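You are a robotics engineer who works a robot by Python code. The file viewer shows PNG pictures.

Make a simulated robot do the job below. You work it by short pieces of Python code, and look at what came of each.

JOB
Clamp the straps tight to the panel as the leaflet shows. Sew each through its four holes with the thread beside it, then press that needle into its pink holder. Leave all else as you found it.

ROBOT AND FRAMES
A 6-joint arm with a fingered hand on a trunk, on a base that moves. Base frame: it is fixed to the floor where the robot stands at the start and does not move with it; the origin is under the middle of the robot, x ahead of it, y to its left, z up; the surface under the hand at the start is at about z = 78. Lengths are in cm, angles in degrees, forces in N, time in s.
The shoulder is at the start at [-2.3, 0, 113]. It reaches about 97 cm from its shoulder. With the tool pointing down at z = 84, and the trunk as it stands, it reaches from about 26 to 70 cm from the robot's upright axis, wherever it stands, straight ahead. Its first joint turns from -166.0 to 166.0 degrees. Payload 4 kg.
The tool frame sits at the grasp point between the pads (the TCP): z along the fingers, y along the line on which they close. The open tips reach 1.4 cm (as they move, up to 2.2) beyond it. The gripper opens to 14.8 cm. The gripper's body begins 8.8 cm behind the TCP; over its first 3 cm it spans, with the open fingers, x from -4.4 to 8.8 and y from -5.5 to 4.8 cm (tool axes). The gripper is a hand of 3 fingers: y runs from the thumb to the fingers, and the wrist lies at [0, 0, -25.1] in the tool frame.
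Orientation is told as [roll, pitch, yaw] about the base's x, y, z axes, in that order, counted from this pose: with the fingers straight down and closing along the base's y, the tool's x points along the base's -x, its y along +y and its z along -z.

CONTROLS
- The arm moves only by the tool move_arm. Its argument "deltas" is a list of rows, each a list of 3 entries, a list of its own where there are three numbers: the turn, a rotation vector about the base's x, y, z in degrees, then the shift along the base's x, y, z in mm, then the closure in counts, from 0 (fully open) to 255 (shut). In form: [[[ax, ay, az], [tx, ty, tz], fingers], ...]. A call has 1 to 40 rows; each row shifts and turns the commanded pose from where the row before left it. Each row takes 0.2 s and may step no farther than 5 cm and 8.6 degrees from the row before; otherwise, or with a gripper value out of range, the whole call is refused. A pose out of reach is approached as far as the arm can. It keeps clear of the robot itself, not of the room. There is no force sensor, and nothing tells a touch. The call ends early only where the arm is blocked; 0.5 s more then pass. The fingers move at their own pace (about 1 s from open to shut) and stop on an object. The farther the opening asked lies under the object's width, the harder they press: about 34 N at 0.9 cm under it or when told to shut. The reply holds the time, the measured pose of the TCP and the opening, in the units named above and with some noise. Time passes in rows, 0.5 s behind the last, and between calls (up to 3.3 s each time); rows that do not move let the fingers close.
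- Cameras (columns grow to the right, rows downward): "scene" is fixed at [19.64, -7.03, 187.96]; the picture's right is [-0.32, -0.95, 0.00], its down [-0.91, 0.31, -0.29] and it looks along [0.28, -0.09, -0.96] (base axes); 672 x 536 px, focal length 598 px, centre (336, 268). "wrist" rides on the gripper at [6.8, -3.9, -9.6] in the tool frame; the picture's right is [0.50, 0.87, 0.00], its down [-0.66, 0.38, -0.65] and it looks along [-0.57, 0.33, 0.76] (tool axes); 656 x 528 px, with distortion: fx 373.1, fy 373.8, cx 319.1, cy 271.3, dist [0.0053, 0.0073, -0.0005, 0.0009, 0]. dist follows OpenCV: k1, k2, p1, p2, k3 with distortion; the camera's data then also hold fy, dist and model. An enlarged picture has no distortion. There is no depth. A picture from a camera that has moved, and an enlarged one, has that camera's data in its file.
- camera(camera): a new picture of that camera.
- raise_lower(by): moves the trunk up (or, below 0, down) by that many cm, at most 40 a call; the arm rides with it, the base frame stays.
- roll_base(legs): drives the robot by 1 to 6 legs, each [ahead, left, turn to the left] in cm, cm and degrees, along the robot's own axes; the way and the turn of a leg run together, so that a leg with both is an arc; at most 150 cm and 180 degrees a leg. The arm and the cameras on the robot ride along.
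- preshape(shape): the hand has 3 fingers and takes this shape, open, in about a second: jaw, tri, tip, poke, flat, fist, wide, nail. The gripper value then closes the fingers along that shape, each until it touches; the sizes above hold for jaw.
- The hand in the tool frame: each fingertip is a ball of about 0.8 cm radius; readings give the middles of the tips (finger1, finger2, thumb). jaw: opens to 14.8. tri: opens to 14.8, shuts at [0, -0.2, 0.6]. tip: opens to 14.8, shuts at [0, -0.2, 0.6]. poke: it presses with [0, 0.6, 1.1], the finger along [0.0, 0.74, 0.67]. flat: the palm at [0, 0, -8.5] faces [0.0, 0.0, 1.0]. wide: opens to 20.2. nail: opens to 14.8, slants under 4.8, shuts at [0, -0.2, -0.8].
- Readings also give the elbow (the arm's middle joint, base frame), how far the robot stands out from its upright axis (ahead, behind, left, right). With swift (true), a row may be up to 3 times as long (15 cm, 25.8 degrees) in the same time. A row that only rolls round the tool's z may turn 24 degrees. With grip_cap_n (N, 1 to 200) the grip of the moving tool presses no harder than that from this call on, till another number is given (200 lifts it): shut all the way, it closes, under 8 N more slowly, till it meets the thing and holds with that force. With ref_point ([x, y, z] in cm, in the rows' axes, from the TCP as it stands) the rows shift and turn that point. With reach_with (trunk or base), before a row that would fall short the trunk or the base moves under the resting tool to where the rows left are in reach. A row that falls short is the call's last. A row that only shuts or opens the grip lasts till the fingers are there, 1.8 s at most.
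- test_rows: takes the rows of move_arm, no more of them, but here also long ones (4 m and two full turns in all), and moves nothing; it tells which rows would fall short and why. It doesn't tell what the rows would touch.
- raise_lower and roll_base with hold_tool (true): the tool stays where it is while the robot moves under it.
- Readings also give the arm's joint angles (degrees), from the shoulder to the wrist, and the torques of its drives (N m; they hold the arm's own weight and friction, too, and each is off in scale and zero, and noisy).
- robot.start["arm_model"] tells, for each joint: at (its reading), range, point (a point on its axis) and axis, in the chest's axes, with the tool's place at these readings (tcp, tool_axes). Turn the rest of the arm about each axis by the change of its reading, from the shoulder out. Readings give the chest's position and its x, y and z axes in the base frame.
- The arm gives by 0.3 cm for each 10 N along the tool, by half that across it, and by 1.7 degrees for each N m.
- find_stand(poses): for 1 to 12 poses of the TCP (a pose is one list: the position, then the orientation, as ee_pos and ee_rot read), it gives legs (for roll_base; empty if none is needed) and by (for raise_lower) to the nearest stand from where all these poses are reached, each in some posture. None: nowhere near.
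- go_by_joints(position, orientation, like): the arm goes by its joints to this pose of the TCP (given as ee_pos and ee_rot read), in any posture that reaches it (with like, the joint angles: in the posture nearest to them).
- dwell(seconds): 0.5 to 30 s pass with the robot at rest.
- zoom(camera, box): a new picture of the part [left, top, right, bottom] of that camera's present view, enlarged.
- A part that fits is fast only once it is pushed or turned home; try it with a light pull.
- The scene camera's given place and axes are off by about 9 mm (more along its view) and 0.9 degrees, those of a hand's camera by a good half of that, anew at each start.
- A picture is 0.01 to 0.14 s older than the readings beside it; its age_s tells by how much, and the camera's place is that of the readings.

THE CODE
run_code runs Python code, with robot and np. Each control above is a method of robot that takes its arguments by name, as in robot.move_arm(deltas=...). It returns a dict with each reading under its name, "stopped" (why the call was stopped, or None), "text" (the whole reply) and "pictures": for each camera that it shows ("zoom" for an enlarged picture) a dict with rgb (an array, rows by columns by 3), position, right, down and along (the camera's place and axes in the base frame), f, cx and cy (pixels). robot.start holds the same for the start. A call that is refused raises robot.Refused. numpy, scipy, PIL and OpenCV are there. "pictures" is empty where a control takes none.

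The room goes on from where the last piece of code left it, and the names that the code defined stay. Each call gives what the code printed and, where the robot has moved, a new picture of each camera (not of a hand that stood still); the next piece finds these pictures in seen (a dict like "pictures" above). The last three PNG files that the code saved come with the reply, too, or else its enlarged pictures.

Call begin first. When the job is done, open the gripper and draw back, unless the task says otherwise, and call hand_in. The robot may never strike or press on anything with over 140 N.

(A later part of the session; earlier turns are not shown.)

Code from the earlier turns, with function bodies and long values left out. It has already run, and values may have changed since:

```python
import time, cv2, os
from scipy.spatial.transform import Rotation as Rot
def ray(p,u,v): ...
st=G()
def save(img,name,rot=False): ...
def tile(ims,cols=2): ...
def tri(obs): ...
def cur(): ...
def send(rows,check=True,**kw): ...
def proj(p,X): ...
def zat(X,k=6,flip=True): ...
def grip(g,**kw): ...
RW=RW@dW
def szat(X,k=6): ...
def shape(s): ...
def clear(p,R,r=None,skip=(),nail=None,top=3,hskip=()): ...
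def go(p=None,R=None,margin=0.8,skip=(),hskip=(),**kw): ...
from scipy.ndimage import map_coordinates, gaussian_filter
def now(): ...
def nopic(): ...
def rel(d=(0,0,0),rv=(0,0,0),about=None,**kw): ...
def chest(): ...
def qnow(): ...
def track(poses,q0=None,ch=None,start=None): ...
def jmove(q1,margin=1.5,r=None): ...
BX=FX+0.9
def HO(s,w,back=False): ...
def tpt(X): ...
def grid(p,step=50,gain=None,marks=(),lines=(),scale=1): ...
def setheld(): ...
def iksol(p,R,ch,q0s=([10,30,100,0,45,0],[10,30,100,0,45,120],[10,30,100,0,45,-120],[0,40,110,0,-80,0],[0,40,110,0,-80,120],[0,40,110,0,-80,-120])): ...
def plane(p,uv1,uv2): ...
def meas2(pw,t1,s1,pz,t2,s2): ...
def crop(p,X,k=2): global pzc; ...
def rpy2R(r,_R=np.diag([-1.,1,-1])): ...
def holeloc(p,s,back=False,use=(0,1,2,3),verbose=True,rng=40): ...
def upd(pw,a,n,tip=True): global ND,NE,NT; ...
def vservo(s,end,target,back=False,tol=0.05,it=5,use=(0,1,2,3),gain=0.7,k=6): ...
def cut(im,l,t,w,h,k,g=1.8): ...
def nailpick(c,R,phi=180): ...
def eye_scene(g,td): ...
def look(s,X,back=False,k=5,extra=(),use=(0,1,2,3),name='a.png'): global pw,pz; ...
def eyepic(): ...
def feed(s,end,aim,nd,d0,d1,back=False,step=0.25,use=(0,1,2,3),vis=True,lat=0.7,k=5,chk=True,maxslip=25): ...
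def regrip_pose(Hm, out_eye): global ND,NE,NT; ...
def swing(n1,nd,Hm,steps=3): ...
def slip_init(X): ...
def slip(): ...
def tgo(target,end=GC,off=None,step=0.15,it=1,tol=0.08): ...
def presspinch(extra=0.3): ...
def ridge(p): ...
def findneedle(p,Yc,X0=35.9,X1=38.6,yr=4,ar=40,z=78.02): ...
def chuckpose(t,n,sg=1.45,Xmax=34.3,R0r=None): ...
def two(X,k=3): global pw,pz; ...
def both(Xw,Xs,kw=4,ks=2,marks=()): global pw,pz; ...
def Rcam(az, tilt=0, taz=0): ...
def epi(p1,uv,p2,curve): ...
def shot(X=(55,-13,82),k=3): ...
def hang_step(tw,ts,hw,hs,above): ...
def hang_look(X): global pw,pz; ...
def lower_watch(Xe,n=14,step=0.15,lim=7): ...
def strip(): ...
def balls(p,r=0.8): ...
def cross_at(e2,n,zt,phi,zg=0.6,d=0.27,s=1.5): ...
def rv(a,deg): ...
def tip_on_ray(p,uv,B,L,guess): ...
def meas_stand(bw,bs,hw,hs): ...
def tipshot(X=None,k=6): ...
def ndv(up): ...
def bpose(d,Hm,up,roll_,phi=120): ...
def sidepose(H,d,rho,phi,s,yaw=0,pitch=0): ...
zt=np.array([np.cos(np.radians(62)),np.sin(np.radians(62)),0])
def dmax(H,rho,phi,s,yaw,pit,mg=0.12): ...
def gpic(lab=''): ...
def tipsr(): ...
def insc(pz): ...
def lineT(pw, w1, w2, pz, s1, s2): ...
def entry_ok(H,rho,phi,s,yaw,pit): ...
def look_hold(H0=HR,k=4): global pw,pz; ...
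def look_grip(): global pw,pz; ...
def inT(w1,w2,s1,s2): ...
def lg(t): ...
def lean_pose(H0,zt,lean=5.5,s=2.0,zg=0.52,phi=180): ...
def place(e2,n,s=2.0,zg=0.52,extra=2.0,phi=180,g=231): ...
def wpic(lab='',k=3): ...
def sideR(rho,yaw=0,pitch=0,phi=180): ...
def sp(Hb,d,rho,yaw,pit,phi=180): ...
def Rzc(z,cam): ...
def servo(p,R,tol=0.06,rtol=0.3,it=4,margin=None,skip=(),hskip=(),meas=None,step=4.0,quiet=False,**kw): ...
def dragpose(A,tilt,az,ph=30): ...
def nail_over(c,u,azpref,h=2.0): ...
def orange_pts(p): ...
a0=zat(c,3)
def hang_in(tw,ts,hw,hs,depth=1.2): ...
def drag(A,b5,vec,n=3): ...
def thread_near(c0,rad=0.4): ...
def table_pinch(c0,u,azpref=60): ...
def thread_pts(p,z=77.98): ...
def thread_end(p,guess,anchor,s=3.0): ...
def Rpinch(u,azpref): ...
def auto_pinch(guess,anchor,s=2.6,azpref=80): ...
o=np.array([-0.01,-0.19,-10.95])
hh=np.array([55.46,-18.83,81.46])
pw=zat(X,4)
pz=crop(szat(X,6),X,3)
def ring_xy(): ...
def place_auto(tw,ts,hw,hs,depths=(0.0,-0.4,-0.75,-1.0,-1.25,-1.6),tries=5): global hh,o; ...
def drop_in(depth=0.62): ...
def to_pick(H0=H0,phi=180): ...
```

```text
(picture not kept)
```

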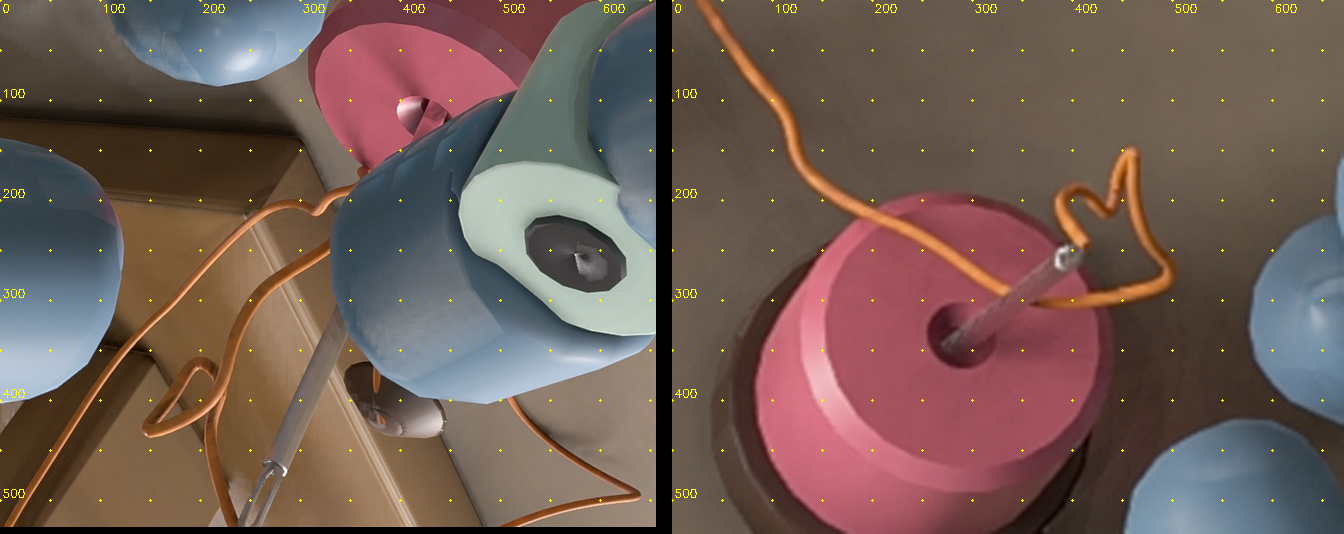

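```python
e2,m=meas2(pw,(274,468),(428,120),pz,(396,258),(290,335)); n=-m; print(n.round(3),'lean',np.degrees(np.arcsin(n@zt)).round(1),(e2+n*(81.39-e2[2])/n[2]).round(2))
def place(e2,n,s=2.0,zg=0.52,extra=2.0,phi=180,g=231,sweep=0.6):
    n2=n-zt*np.radians(extra); n2/=np.linalg.norm(n2); G,R_,g_=cross_at(e2,n,zt,phi,zg=zg,s=s); R_=cross_at(e2,n2,zt,phi)[1]; p_=G-R_@g_; z=R_[:,2]
    servo(p_+[0,0,0.45]-z*2.2,R_,step=0.6,it=2,tol=0.08); grip(g); rel(z*(2.2+sweep),step=0.25)
    if sweep: rel(-z*sweep,step=0.2)
    servo(p_+[0,0,0.45],R_,step=0.2,it=2,tol=0.05); rel([0,0,-0.45],step=0.15)
    for i in range(3): now(); print((st.tR.T@(st.tp-p_)).round(2),tipsr())
    return p_,R_
p_,R_=place(e2,n); look_grip()
```

```text
end [ 54.777 -18.874  86.247] [0.063, 0.063] dir [-0.13  -0.006  0.991] | tool [ 1.1  -1.11  3.3 ] [ 0.989 -0.112 -0.099]
[ 0.13   0.006 -0.991] lean 3.8 [ 55.42 -18.84  81.39]
servo 2 at [ 53.96 -21.43  85.51] err [-0.05  0.03 -0.06] [ 0.01 -0.2   0.11] w 2.04
servo 2 at [ 54.93 -19.54  85.58] err [ 0.    0.09 -0.06] [ 0.07 -0.15  0.11] w 1.36
[-0.    0.02 -0.13] ([1.43, 1.45, 1.47], [0.62, 0.55, 0.56])
[-0.    0.02 -0.13] ([1.43, 1.45, 1.47], [0.62, 0.55, 0.56])
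[-0.    0.02 -0.13] ([1.43, 1.45, 1.47], [0.62, 0.55, 0.56])
([1.43, 1.45, 1.47], [0.62, 0.55, 0.56])
at 6828 s; pictures: scene, wrist, z.png, a.png
```

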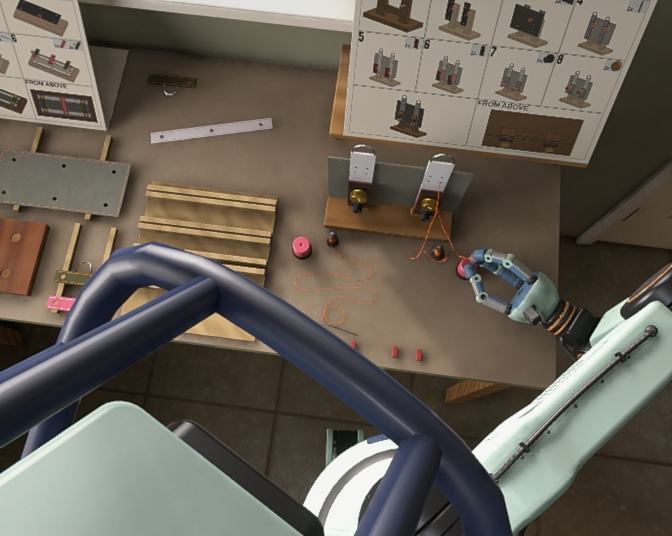

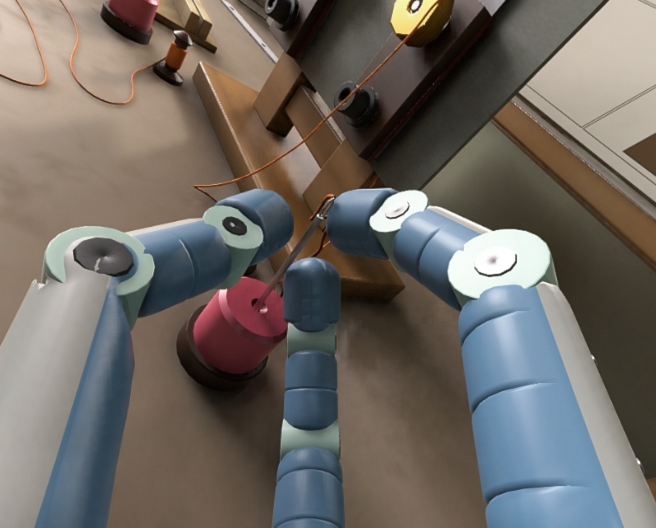

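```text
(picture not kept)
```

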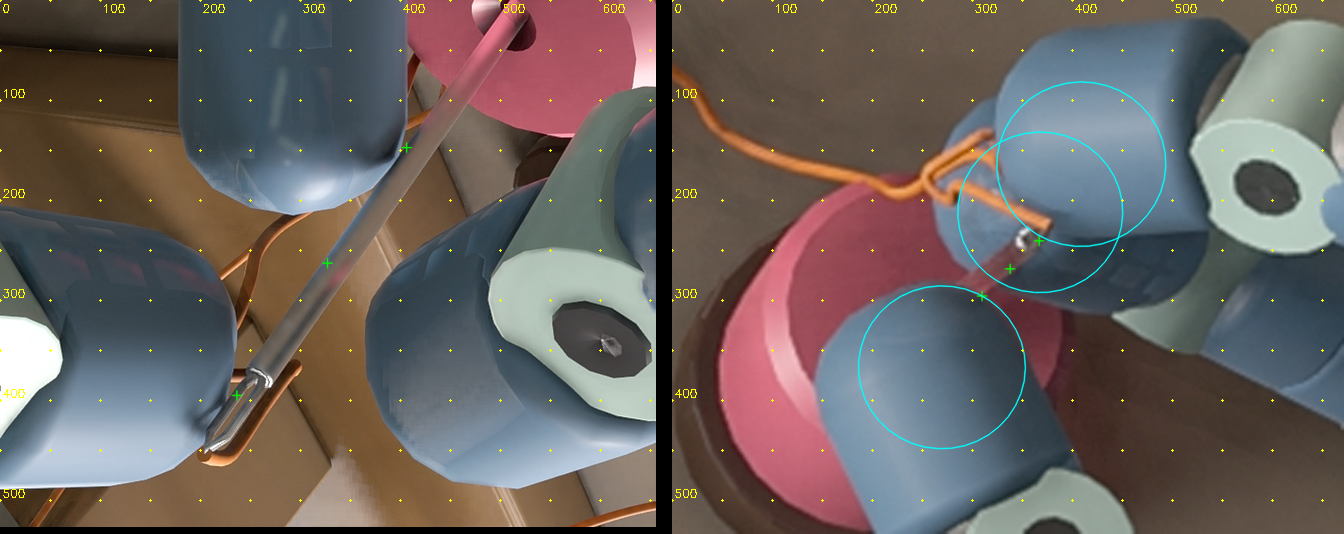

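```python
aT,uT,c=inT((262,378),(505,30),(354,240),(293,292))
def trim_close(aT,c,top=1.38,zg=0.53):
    d=c-np.array([0,-0.31,zg]); d[0]=aT[0]-top; print('shift',d.round(2)); T0_=pw['tp'].copy(); R_=pw['tR']
    for i in range(3):
        e=T0_+R_@d-st.tp; eT=R_.T@e
        if abs(eT[2])<0.035 and abs(eT[1])<0.07 and abs(eT[0])<0.1: break
        rel(e*(1 if i==0 else 0.6),step=0.1); now()
    print('left',(R_.T@(T0_+R_@d-st.tp)).round(2)); T=st.tp.copy(); grip(246,grip_cap_n=1.2)
    for i in range(3): now(); print((st.tR.T@(st.tp-T)).round(2),tipsr())
    look_grip()
trim_close(aT,c)
```

```text
pt [ 1.18 -0.3   0.64] [0.036, 0.036] dir [-1.    -0.006  0.02 ] at x=0 [ 0.   -0.31  0.67]
shift [-0.2   0.    0.14]
left [-0.06 -0.06  0.04]
[-0. -0.  0.] ([1.12, 1.14, 1.04], [0.59, 0.49, 0.66])
[-0. -0.  0.] ([1.12, 1.14, 1.04], [0.59, 0.49, 0.66])
[-0. -0.  0.] ([1.12, 1.14, 1.04], [0.59, 0.49, 0.66])
([1.12, 1.14, 1.04], [0.59, 0.49, 0.66])
at 6839 s; pictures: scene, wrist, z.png, a.png
```

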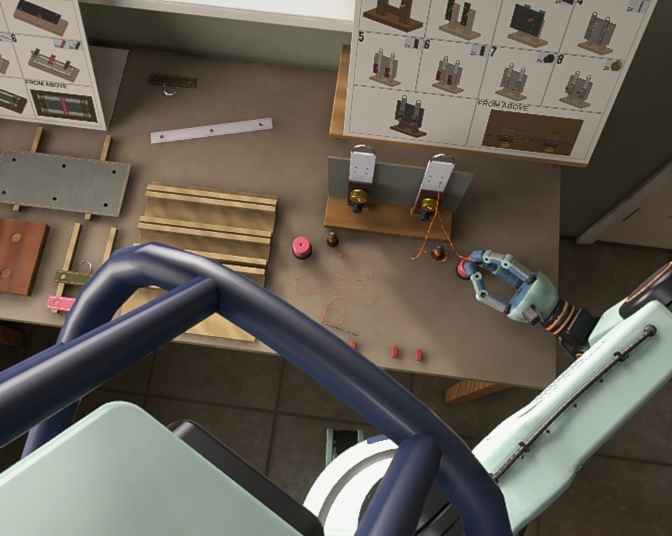

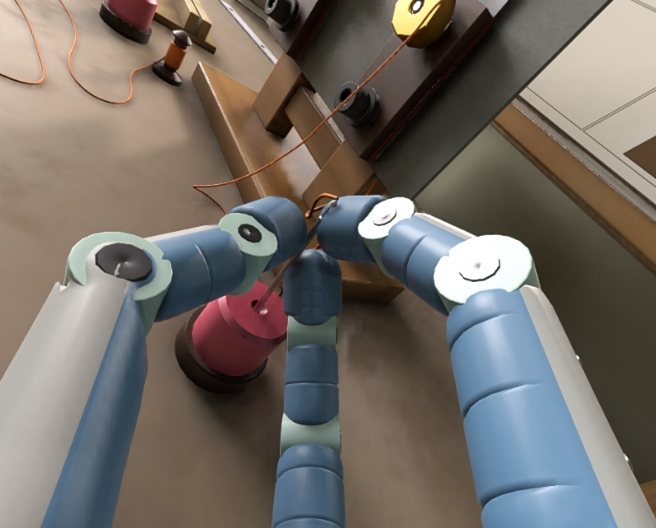

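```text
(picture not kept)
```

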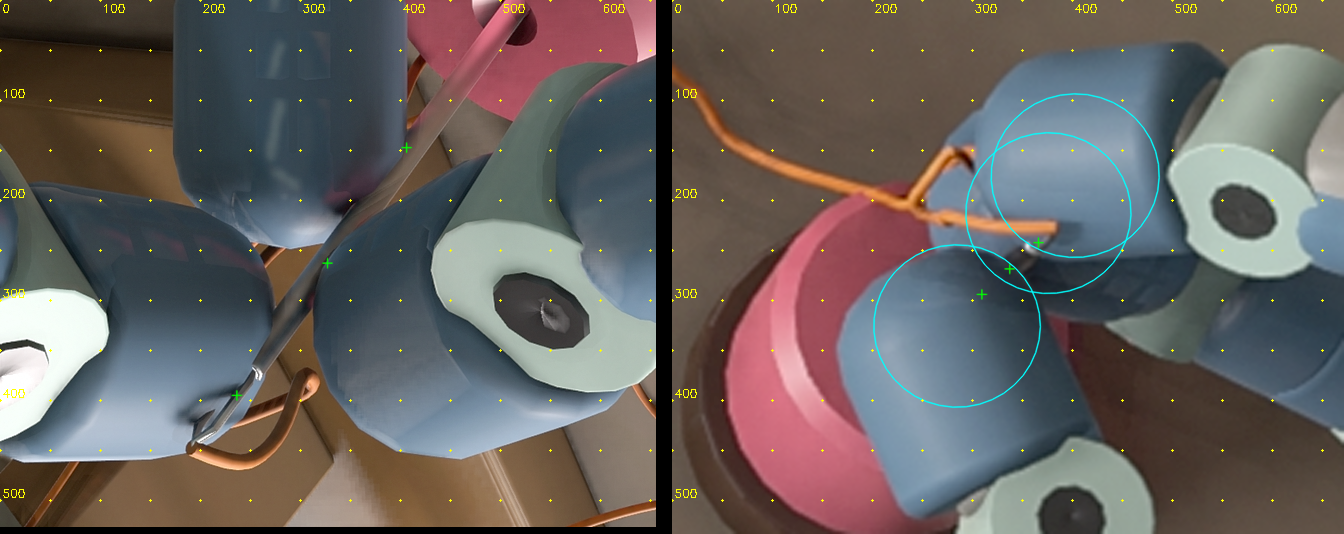

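```python
nW=st.tR@np.array([-1.,0,0]); rel(-nW*0.5,step=0.2); ims=[wpic('1.2')]; print(tipsr())
send([[[0,0,0],[0,0,0],246]]*2,grip_cap_n=2.5); ims.append(wpic('2.5')); print(tipsr())
for i in range(2): st.last=robot.dwell(seconds=3); ims.append(wpic('t%d'%i)); print(tipsr())
nopic(); save(tile(ims,4),'a.png')
```

```text
([1.12, 1.14, 1.04], [0.59, 0.49, 0.66])
([0.92, 0.96, 0.98], [0.43, 0.45, 0.58])
([0.92, 0.96, 0.98], [0.43, 0.45, 0.58])
([0.92, 0.96, 0.98], [0.43, 0.45, 0.58])
at 6851 s; pictures: scene, wrist, z.png, a.png
```

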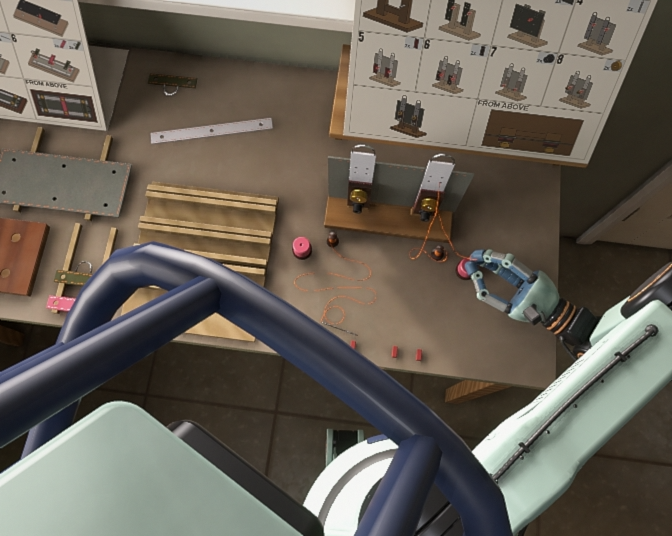

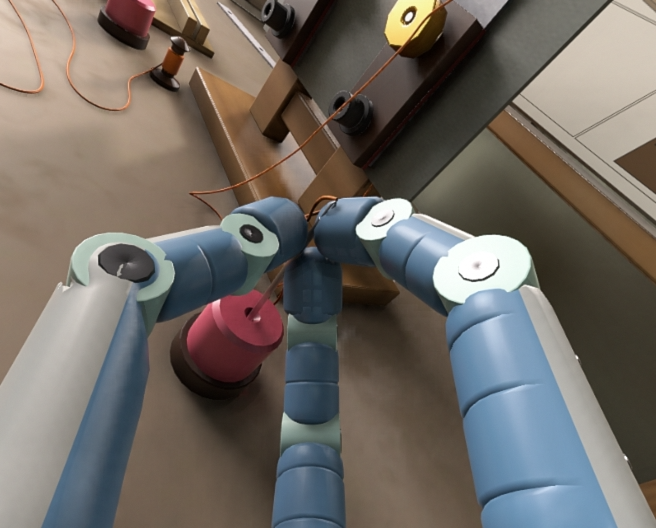

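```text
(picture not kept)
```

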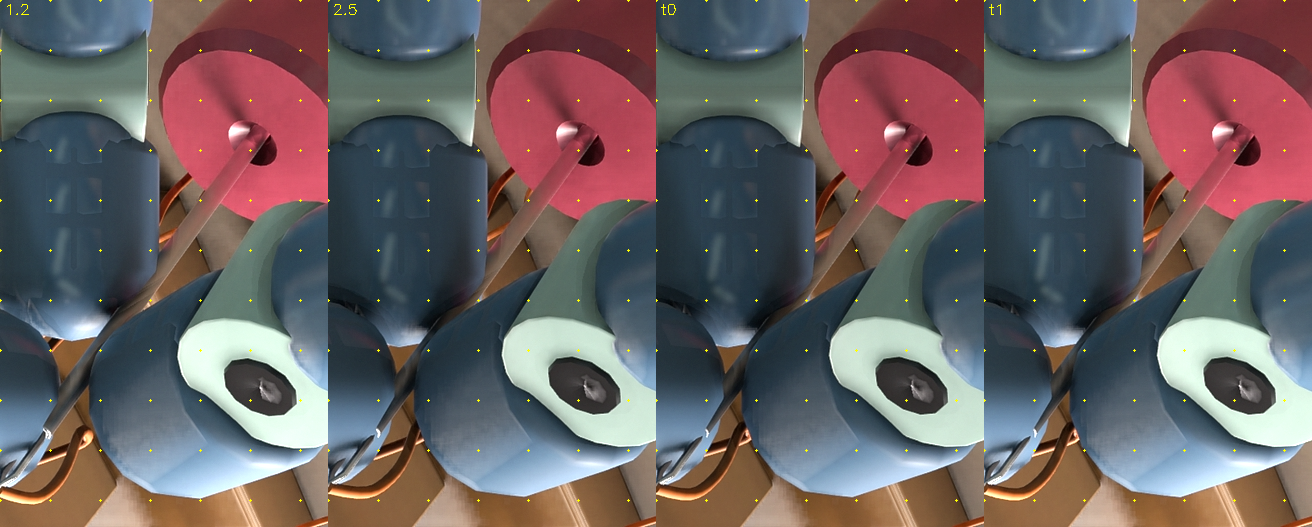

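```python
ND=np.array([-1.,0,0]); NT=np.array([-5.1,-0.3,0.6]); NE=NT-ND*7.1; setheld()
R1,_=sideR(75,-14,0); p,R=cur(); track([([57,-22,93],R),([64,-27,101],R1),([67,-29,104],R1)])
rel(-nW*2.0,step=0.3); ims=[wpic('out')]; rel([0,0,3],step=0.8); go([57,-22,93],step=1.2,quiet=True,margin=0.5)
go([64,-27,101],R1,step=1.2,astep=5,quiet=True,margin=0.5); ims.append(wpic('turned')); go([67,-29,104],R1,step=1.0,quiet=True,margin=0.4); now(); print(qnow(),tipsr())
def look_needle():
    global pw,pz
    X=tpt([-2,-0.3,0.55]); pw=zat(X,3); pz=crop(szat(X,6),X,2); mk=[tpt(NT),tpt(NE)]
    nopic(); save(tile([grid(pw,gain=1.3,marks=mk),grid(pz,gain=1.3,marks=mk)]),'a.png')
look_needle()
Hb=HO('R','LI',back=True)
for E in[(55,0,-5),(60,0,-6),(60,3,-7),(65,0,-6),(65,-2,-6),(70,-2,-6)]: print(E,clear(*sp(Hb,-0.5,*E),r=0.95,top=1,hskip=('held',)),clear(*sp(Hb,0.5,*E),r=0.95,top=1,hskip=('held',)))
```

```text
q [ 46.  65. 101.  75.  98. -88.] min|j6| 97  limit margin 17  minJ2 65 err 0.00
  q [43. 56. 79. 62. 98. 35.] min|j6| 91  limit margin 17  minJ2 54 err 0.00
  q [ 43.  57.  69.  64. 101.  42.] min|j6| 99  limit margin 14  minJ2 56 err 0.00
[ 42.4  57.8  68.4  63.9 101.6  43. ] ([0.9, 0.85, 1.06], [0.52, 0.46, 0.54])
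(55, 0, -5) [(1.32, 'PJ', 'f21')] [(0.33, 'PJ', 'f21')]
(60, 0, -6) [(1.33, 'leaflet', 'cam')] [(0.36, 'PJ', 'f21')]
(60, 3, -7) [(1.22, 'leaflet', 'f11')] [(0.62, 'PJ', 'f21')]
(65, 0, -6) [(0.94, 'leaflet', 'cam')] [(0.41, 'PJ', 'f21')]
(65, -2, -6) [(1.22, 'PJ', 'f21')] [(0.23, 'PJ', 'f21')]
(70, -2, -6) [(0.83, 'leaflet', 'cam')] [(0.27, 'PJ', 'f21')]
at 6866 s; pictures: scene, wrist, z.png, a.png
```

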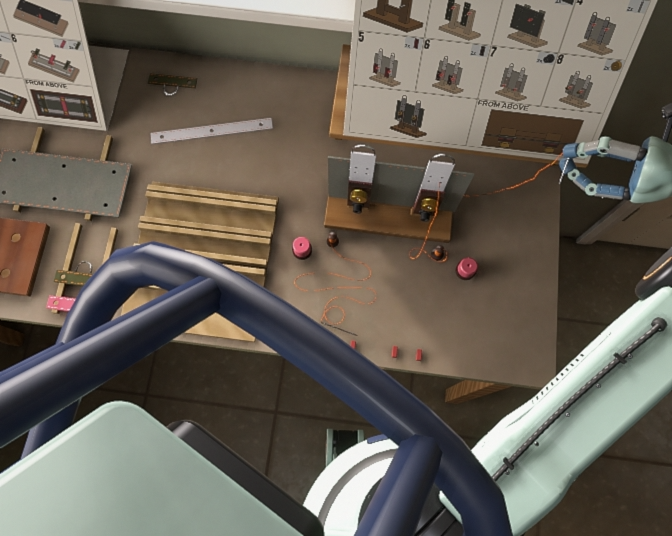

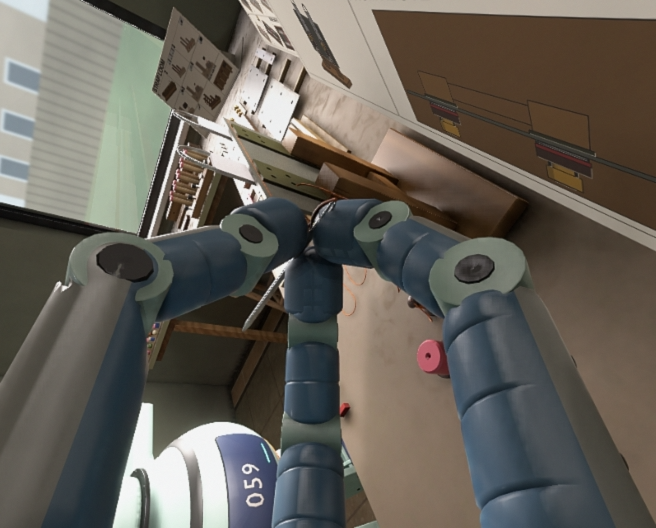

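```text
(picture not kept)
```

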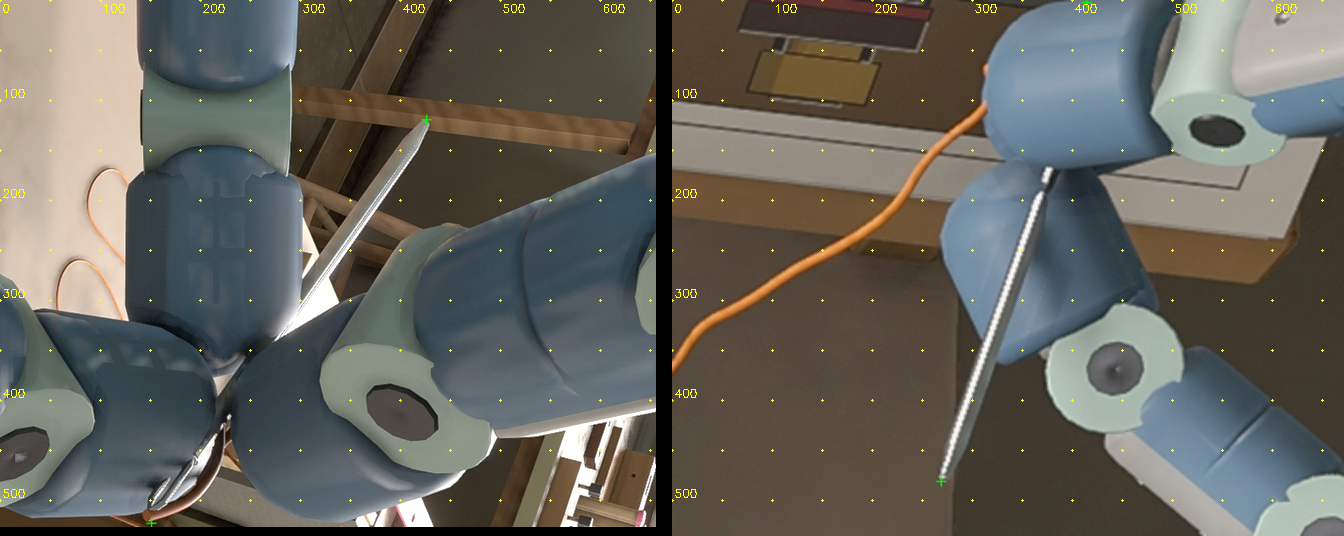

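```python
a,n_=meas2(pw,(426,122),(310,288),pz,(271,478),(376,178)); upd(pw,a,n_); print(NT.round(2),ND.round(3))
def blook(s,Hb,k=6,use=(0,1,2,3),loc=True):
    global pw,pz
    X=Hb+[0.3,0,0]; pw=zat(X,k)
    if loc: pw=holeloc(pw,s,True,use=use)
    T=lambda v:pw['tp']+pw['tR']@v; feed.off=pw['tp']-st.tp
    mk=[T(NT)]+[HO(s,h_,back=True) for h_ in('UO','UI','LO','LI')]; pz=crop(szat(T(NT-ND*3),6),T(NT-ND*3),2); print('tip-hole',(T(NT)-Hb).round(2))
    nopic(); save(tile([grid(pw,gain=1.5,marks=mk),grid(pz,gain=1.3,marks=[T(NT),T(NT-ND*3),T(NE)])]),'a.png')
ENT=(62,2,-7); pe,Re=sp(Hb,-0.55,*ENT); ims=[]
go([pe[0]+0.3,-26,104],Re,step=1.0,astep=4,quiet=True,margin=0.2); ims.append(wpic('a'))
go([pe[0]+0.3,-17,102],Re,step=1.2,quiet=True,margin=0.2); ims.append(wpic('b'))
go([pe[0]+0.2,pe[1],pe[2]+2.0],Re,step=1.0,quiet=True,margin=0.2); ims.append(wpic('c'))
go(pe,Re,step=0.5,quiet=True,margin=0.2); now(); ims.append(wpic('d')); print(st.tp.round(2),tipsr())
save(tile(ims,4),'b.png'); blook('R',Hb,use=(0,1,2,3))
```

```text
end [ 62.547 -26.861 104.313] [0.011, 0.011] dir [-0.963  0.27  -0.008] | tool [-5.05 -0.32  0.59] [-0.999  0.003  0.036]
[-5.05 -0.32  0.59] [-0.999  0.003  0.036]
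[70.2  -8.57 98.33] ([0.76, 0.96, 1.06], [0.53, 0.49, 0.54])
holeloc [ 0.005 -0.125 -0.043] score 0.063 (12, 16)
tip-hole [0.62 0.04 0.24]
at 6879 s; pictures: scene, wrist, b.png, z.png, a.png
```

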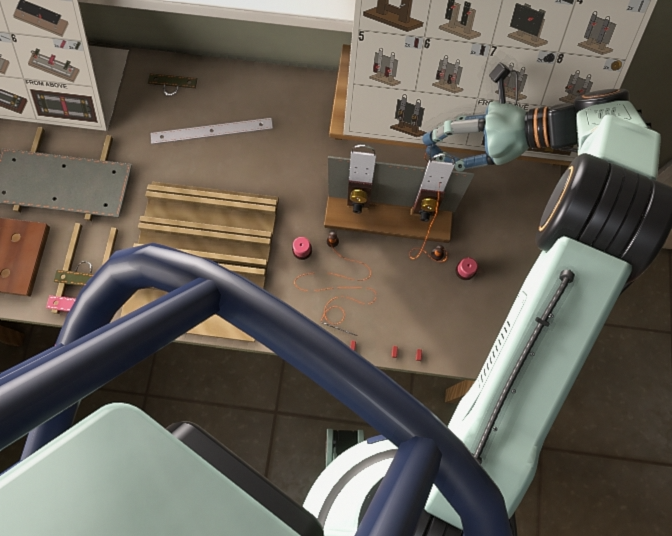

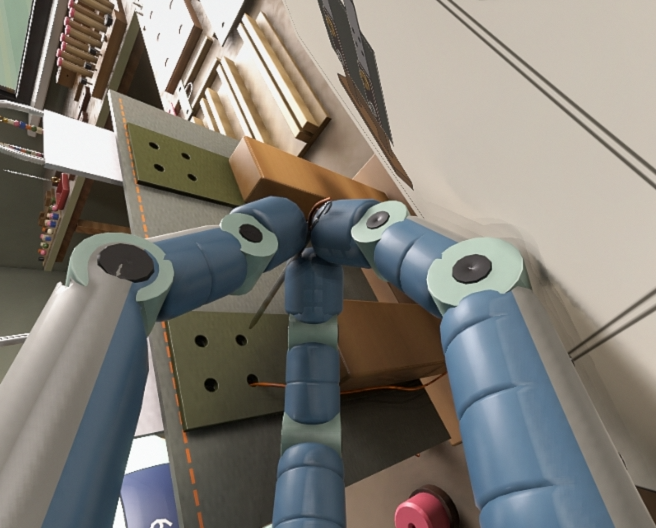

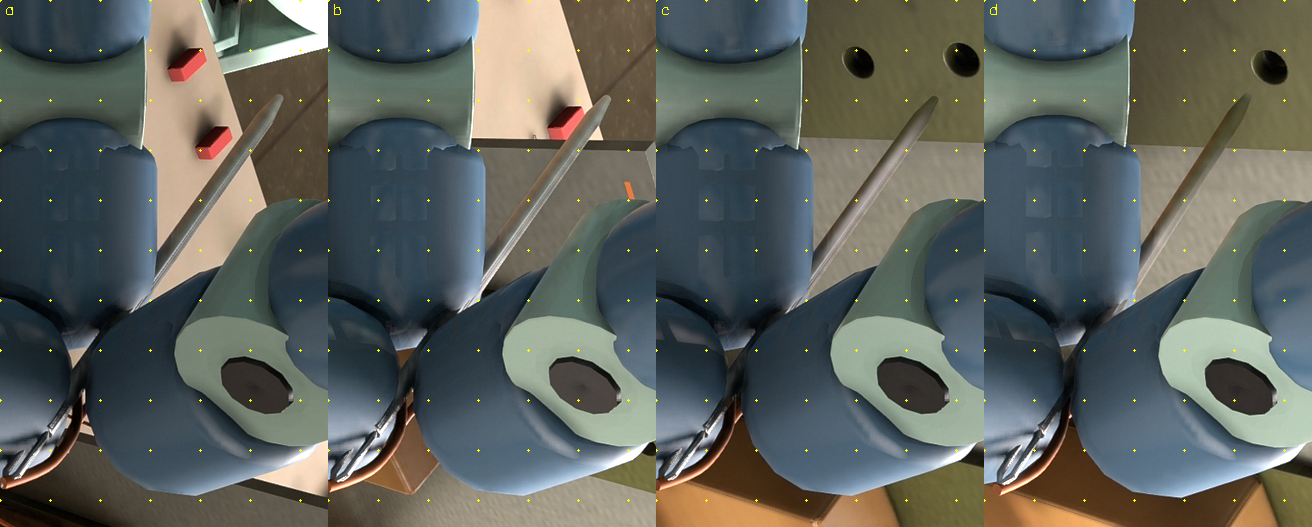

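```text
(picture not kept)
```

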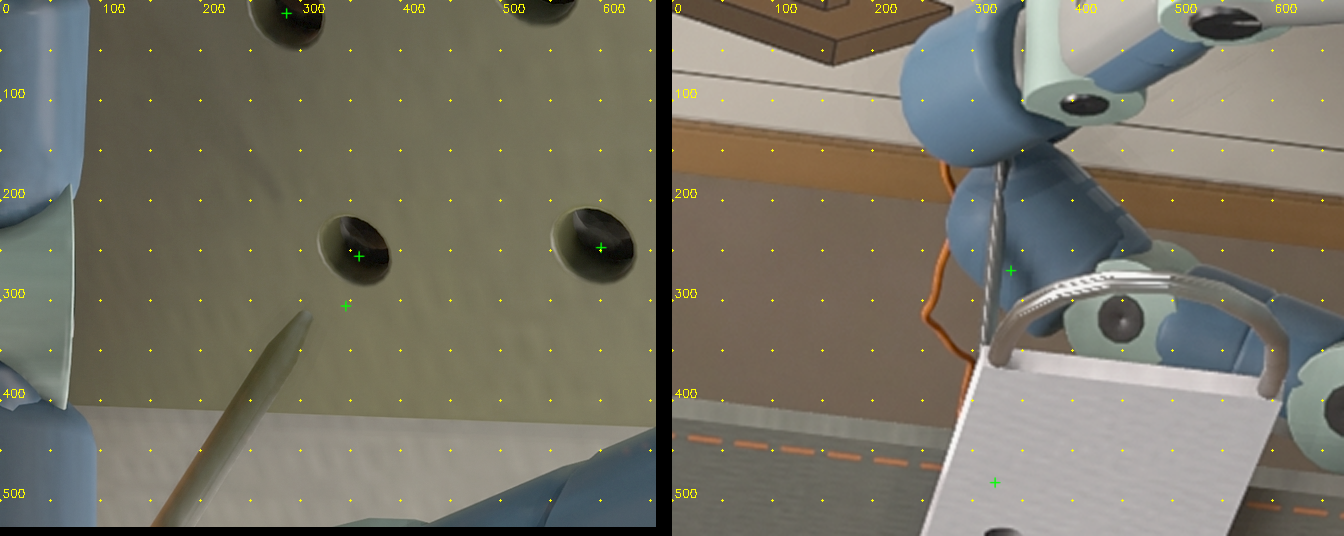

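```python
def remeas(t1,w2,s1,s2):
    global NT,ND,NE
    n1=plane(pw,t1,w2); n2=plane(pz,s1,s2); n1/=np.linalg.norm(n1); n2/=np.linalg.norm(n2); d=np.cross(n1,n2); ang=np.degrees(np.arcsin(np.linalg.norm(d))); d/=np.linalg.norm(d); d*=np.sign(d@(pw['tR']@ND))
    o_,r=ray(pw,*t1); t=o_+r*((pz['position']-o_)@n2)/(r@n2); tT=pw['tR'].T@(t-pw['tp']); dT=pw['tR'].T@d
    print('tip',t.round(2),'dir',d.round(3),'tool',tT.round(2),dT.round(3),'at grip',(tT-dT*tT[0]/dT[0]).round(2),'planes %.0f'%ang); return tT,dT
tT,dT=remeas((308,313),(165,522),(315,340),(330,165))
assert abs(tT[0]+5.05)<0.35
NT=tT; ND=dT; NE=NT-ND*7.1; setheld(); nd=pw['tR']@ND; Hm=Hb+np.array([-0.2,0,0])
def tipgo(d,step=0.15,vis=True,lat=1.0):
    e=Hm+nd*(d-0.2)-(st.tp+feed.off+st.tR@NT); ax=nd*(e@nd); rel(ax+(e-ax)*lat,step=step); now()
    p=zat(Hb+[0.3,0,0],6); q=holeloc(p,'R' if Hb[1]<-3 else 'L',True,verbose=False); o_=q['tp']-st.tp
    if np.linalg.norm(o_-feed.off)<0.2: feed.off=o_
    print('d',d,(st.tp+feed.off+st.tR@NT-Hb).round(2),tipsr()); return grid(q,gain=1.5,marks=[q['tp']+q['tR']@NT])[100:430,160:490]
ims=[tipgo(-0.15),tipgo(0.25,lat=0.7),tipgo(0.6,lat=0.5)]; ims.append(wpic()[:330]); nopic(); save(tile(ims,4),'a.png')
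```

```text
tip [64.89 -8.14 97.24] dir [-0.988 -0.025 -0.151] tool [-5.35  0.01  1.02] [-0.998  0.023  0.055] at grip [ 0.   -0.11  0.72] planes 51
d -0.15 [ 0.32 -0.05 -0.08] ([0.97, 1.04, 1.09], [0.5, 0.53, 0.59])
d 0.25 [-0.19 -0.01 -0.05] ([0.97, 1.04, 1.09], [0.5, 0.53, 0.59])
d 0.6 [-0.64  0.11 -0.06] ([0.97, 0.95, 0.95], [0.5, 0.46, 0.63])
at 6889 s; pictures: scene, wrist, z.png, a.png
```

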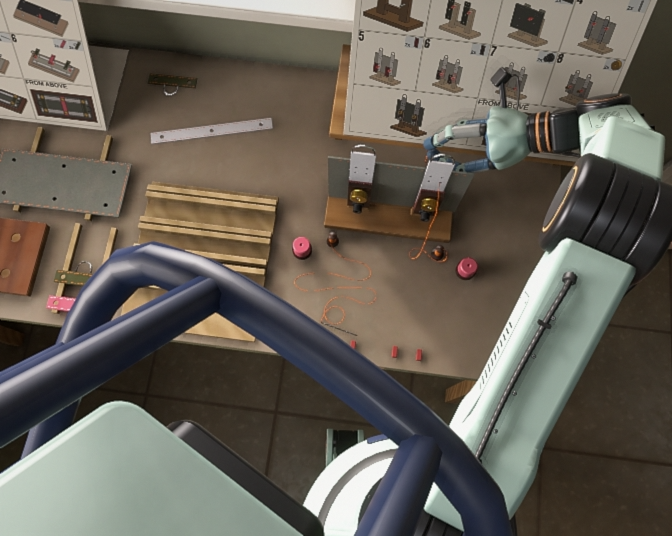

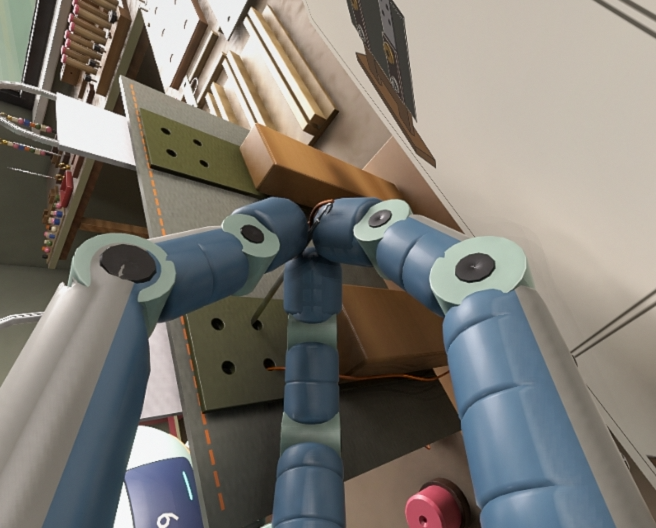

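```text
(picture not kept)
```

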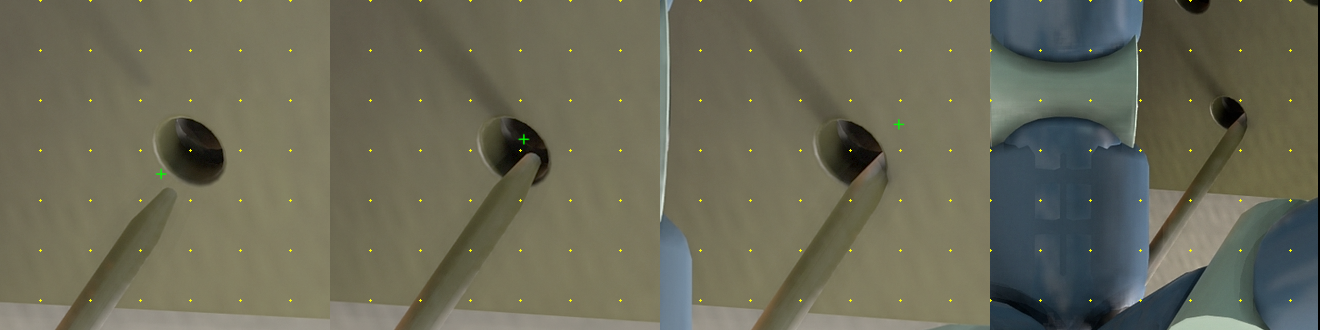

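```python
q=zat(Hb+[0.3,0,0],6); q=holeloc(q,'R',True,verbose=False); u0,v0=proj(q,Hb)
def onX(p,u,v,X=BX): o_,r=ray(p,u,v); return o_+r*(X-o_[0])/r[0]
A1=onX(q,u0+20,v0+20); A2=onX(q,u0+20-35,v0+20+50); w=(A2-A1)/np.linalg.norm(A2-A1); cor=(Hb-A1)-w*((Hb-A1)@w); print('cor',cor.round(2))
NT=NT-st.tR.T@cor*1.0; NT=NT+ND*(-5.2-NT[0])/ND[0]; NE=NT-ND*7.1; setheld(); print(NT.round(2))
rel(cor,step=0.1); now(); ims=[grid(zat(Hb+[0.3,0,0],6),gain=1.5)[100:430,160:490]]
for d,E in [(0.75,(60,4,-2)),(1.15,(56,6,4)),(1.55,(52,7,9))]:
    p_,R_=sp(Hb,d,*E); print(clear(p_,R_,r=0.95,top=1,hskip=('held',)))
    dd=p_-(st.tp+feed.off); rv_=Rot.from_matrix(R_@st.tR.T).as_rotvec(degrees=True); rel(dd,rv_,step=0.2,astep=2); now(); print((st.tp+feed.off+st.tR@NT-Hb).round(2),tipsr())
    ims.append(grid(zat(Hb+[0.3,0,0],6),gain=1.5)[100:430,160:490])
b=crop(szat(HO('R','LI'),6),HO('R','LI'),3); nopic(); save(tile(ims,4),'a.png'); save(tile([wpic(),grid(b)]),'b.png')
```

```text
cor [ 0.   -0.14 -0.13]
[-5.2  -0.17  1.07]
[(0.16, 'leaflet', 'cam')]
[-0.69 -0.18 -0.04] ([0.97, 0.95, 0.95], [0.5, 0.46, 0.63])
[(-0.79, 'leaflet', 'cam')]
[-1.4  -0.17  0.14] ([0.97, 0.95, 0.95], [0.5, 0.46, 0.63])
[(-1.39, 'leaflet', 'cam')]
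[-1.43 -0.07  0.18] ([0.97, 0.95, 0.95], [0.5, 0.46, 0.63])
at 6900 s; pictures: scene, wrist, z.png, a.png, b.png
```

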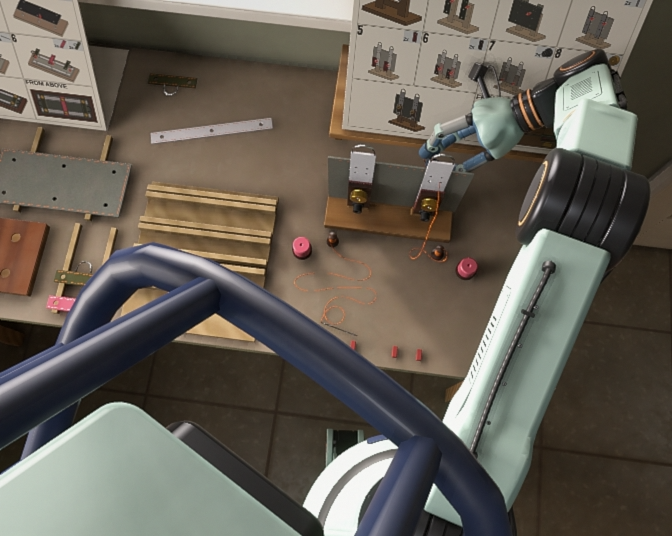

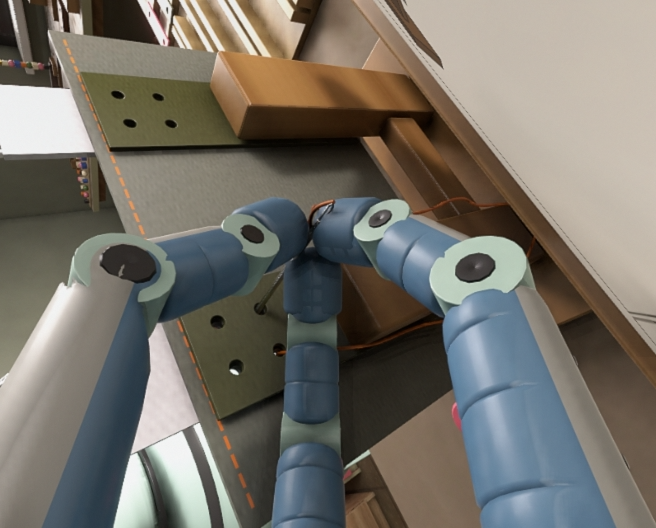

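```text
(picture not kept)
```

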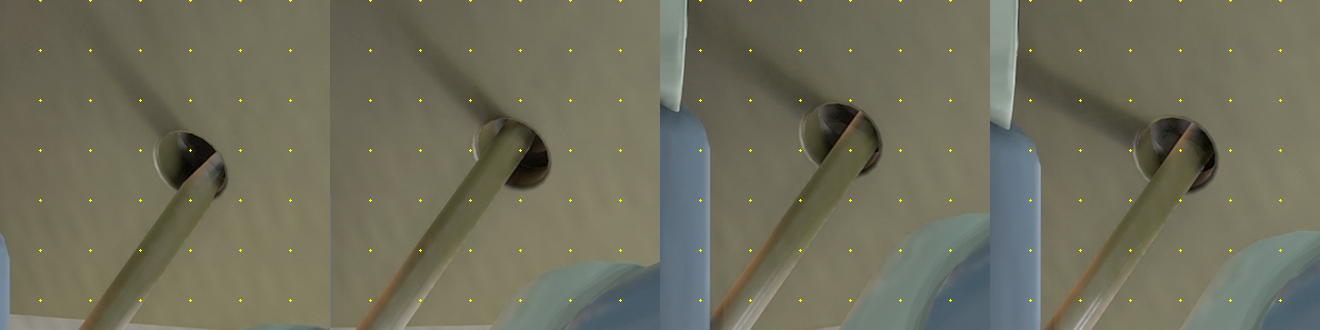

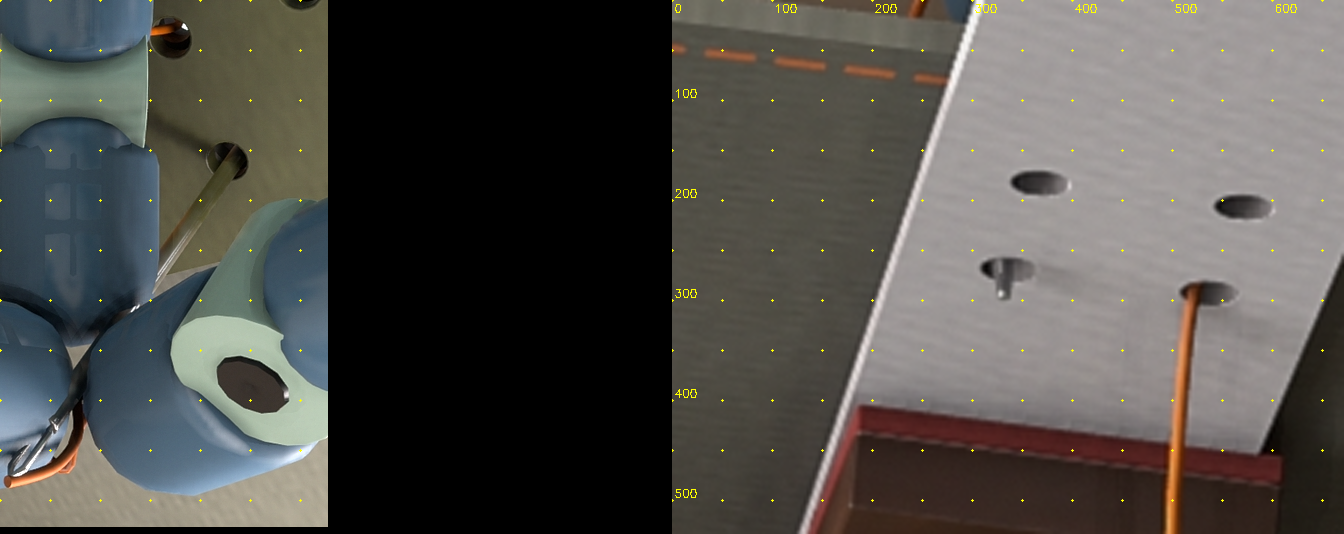

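```python
res=[]
for rho in(15,25,35,45,55):
    for yaw in(0,4,8,12):
        for pit in(0,4,8,12):
            if np.hypot(yaw,pit)>12.7: continue
            for d in(1.5,1.7,1.9,2.1):
                c=clear(*sp(Hb,d,rho,yaw,pit),r=0.95,top=1,hskip=('held',))[0]
                if c[0]>0.1: res.append((d,c[0],rho,yaw,pit,c[1:]))
res.sort(reverse=True); print(res[:8])
def posego(Hb,d,E,mg=0.0,**kw):
    p_,R_=sp(Hb,d,*E); c=clear(p_,R_,r=0.95,top=1,hskip=('held',))[0]; assert c[0]>=mg,c
    dd=p_-(st.tp+feed.off); rv_=Rot.from_matrix(R_@st.tR.T).as_rotvec(degrees=True)
    ref=st.tR@(NT-ND*max(d-0.45,0)); n_=int(np.ceil(np.linalg.norm(rv_)/2.0))+1; P0=st.tp+feed.off; R0_=st.tR; loc=NT-ND*max(d-0.45,0); c0=P0+R0_@loc; c1=p_+R_@loc; rows=[]; prev=P0
    for k in range(1,n_+1):
        Rk=Rot.from_rotvec(rv_*k/n_,degrees=True).as_matrix()@R0_; pk=c0+(c1-c0)*k/n_-Rk@loc; rows.append([list(RW@(rv_/n_)),list(RW@(pk-prev)*10),st.g]); prev=pk
    send(rows); now(); print(c,(st.tp+feed.off+st.tR@NT-Hb).round(2),tipsr())
d,_,rho,yaw,pit,_=res[0]; posego(Hb,d,(rho,yaw,pit))
b=crop(szat(HO('R','LI'),6),HO('R','LI'),3); nopic(); save(tile([wpic(),grid(b)]),'b.png')
```

```text
[(2.1, 0.28, 45, 12, 4, ('PJ', 'f21')), (2.1, 0.26, 35, 12, 4, ('PJ', 'f21')), (2.1, 0.2, 55, 12, 0, ('PJ', 'f21')), (2.1, 0.2, 25, 12, 4, ('GR', 'f21')), (2.1, 0.16, 15, 8, 8, ('GR', 'f21')), (2.1, 0.15, 45, 12, 0, ('PJ', 'f21')), (2.1, 0.15, 25, 8, 8, ('PJ', 'f21')), (2.1, 0.15, 15, 12, 4, ('GR', 'f21'))]
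(0.28, 'PJ', 'f21') [-2.19 -0.3   0.08] ([0.97, 0.95, 0.95], [0.5, 0.46, 0.63])
at 6906 s; pictures: scene, wrist, z.png, b.png
```

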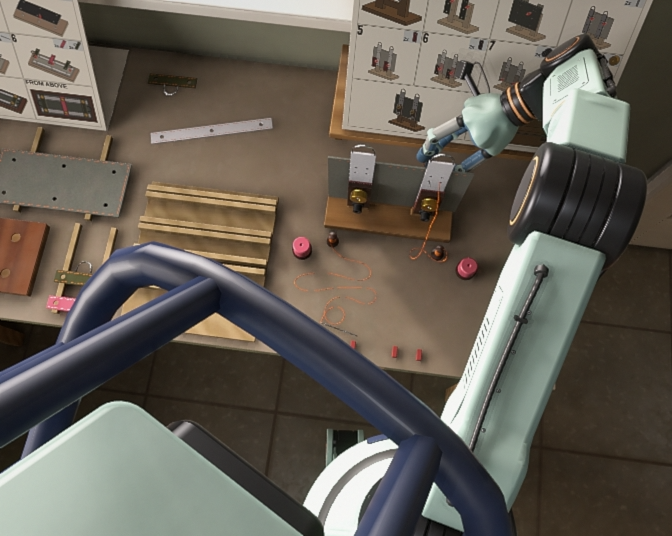

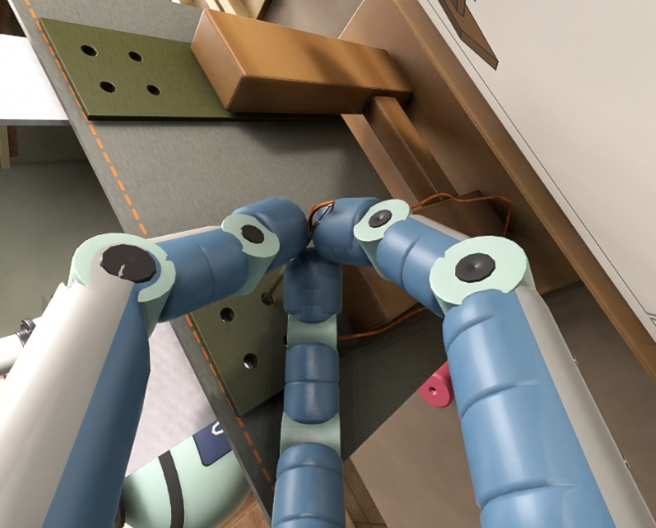

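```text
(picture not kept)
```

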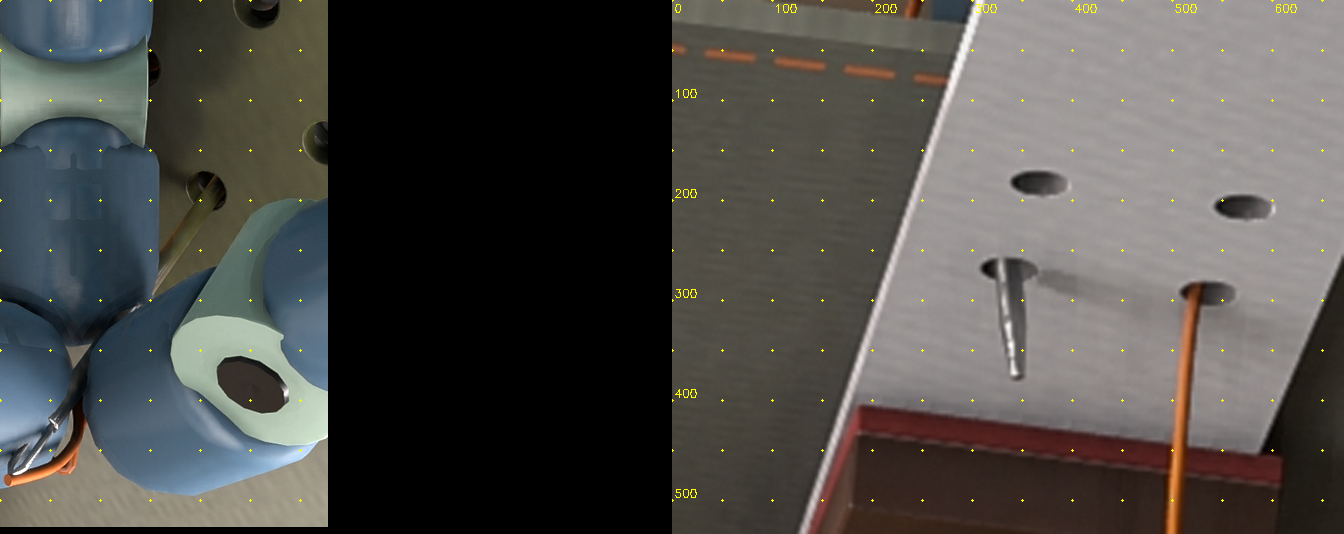

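```python
res=[]
for rho in(5,15,25,35,45):
    for yaw in(0,3):
        c=clear(*sp(Hb,1.72,rho,yaw,13),r=1.5,top=1,hskip=('held',))[0]; res.append((c[0],rho,yaw,c[1:]))
res.sort(reverse=True); print(res[:5])
_,rho,yaw,_=res[0]; posego(Hb,1.85,((rho+45)/2,7,8),mg=0); posego(Hb,1.72,(rho,yaw,13),mg=0)
b0=crop(szat(HO('R','LI'),6),HO('R','LI'),3); a0=wpic()
save(tile([a0,grid(b0)]),'b.png'); nopic()
```

```text
[(-0.72, 5, 3, ('leaflet', 'cam')), (-0.82, 15, 3, ('leaflet', 'cam')), (-0.88, 5, 0, ('leaflet', 'cam')), (-0.89, 15, 0, ('leaflet', 'cam')), (-0.96, 25, 0, ('leaflet', 'cam'))]
(0.33, 'PJ', 'f21') [-1.84 -0.3   0.22] ([0.97, 0.95, 0.95], [0.5, 0.46, 0.63])
Traceback (most recent call last):
  File "code535", line 6, in <module>
    _,rho,yaw,_=res[0]; posego(Hb,1.85,((rho+45)/2,7,8),mg=0); posego(Hb,1.72,(rho,yaw,13),mg=0)
                                                               ~~~~~~^^^^^^^^^^^^^^^^^^^^^^^^^^^
  File "code534", line 11, in posego
    p_,R_=sp(Hb,d,*E); c=clear(p_,R_,r=0.95,top=1,hskip=('held',))[0]; assert c[0]>=mg,c
                                                                              ^^^^^^^^
AssertionError: (-0.72, 'leaflet', 'cam')
at 6913 s; pictures: scene, wrist
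```

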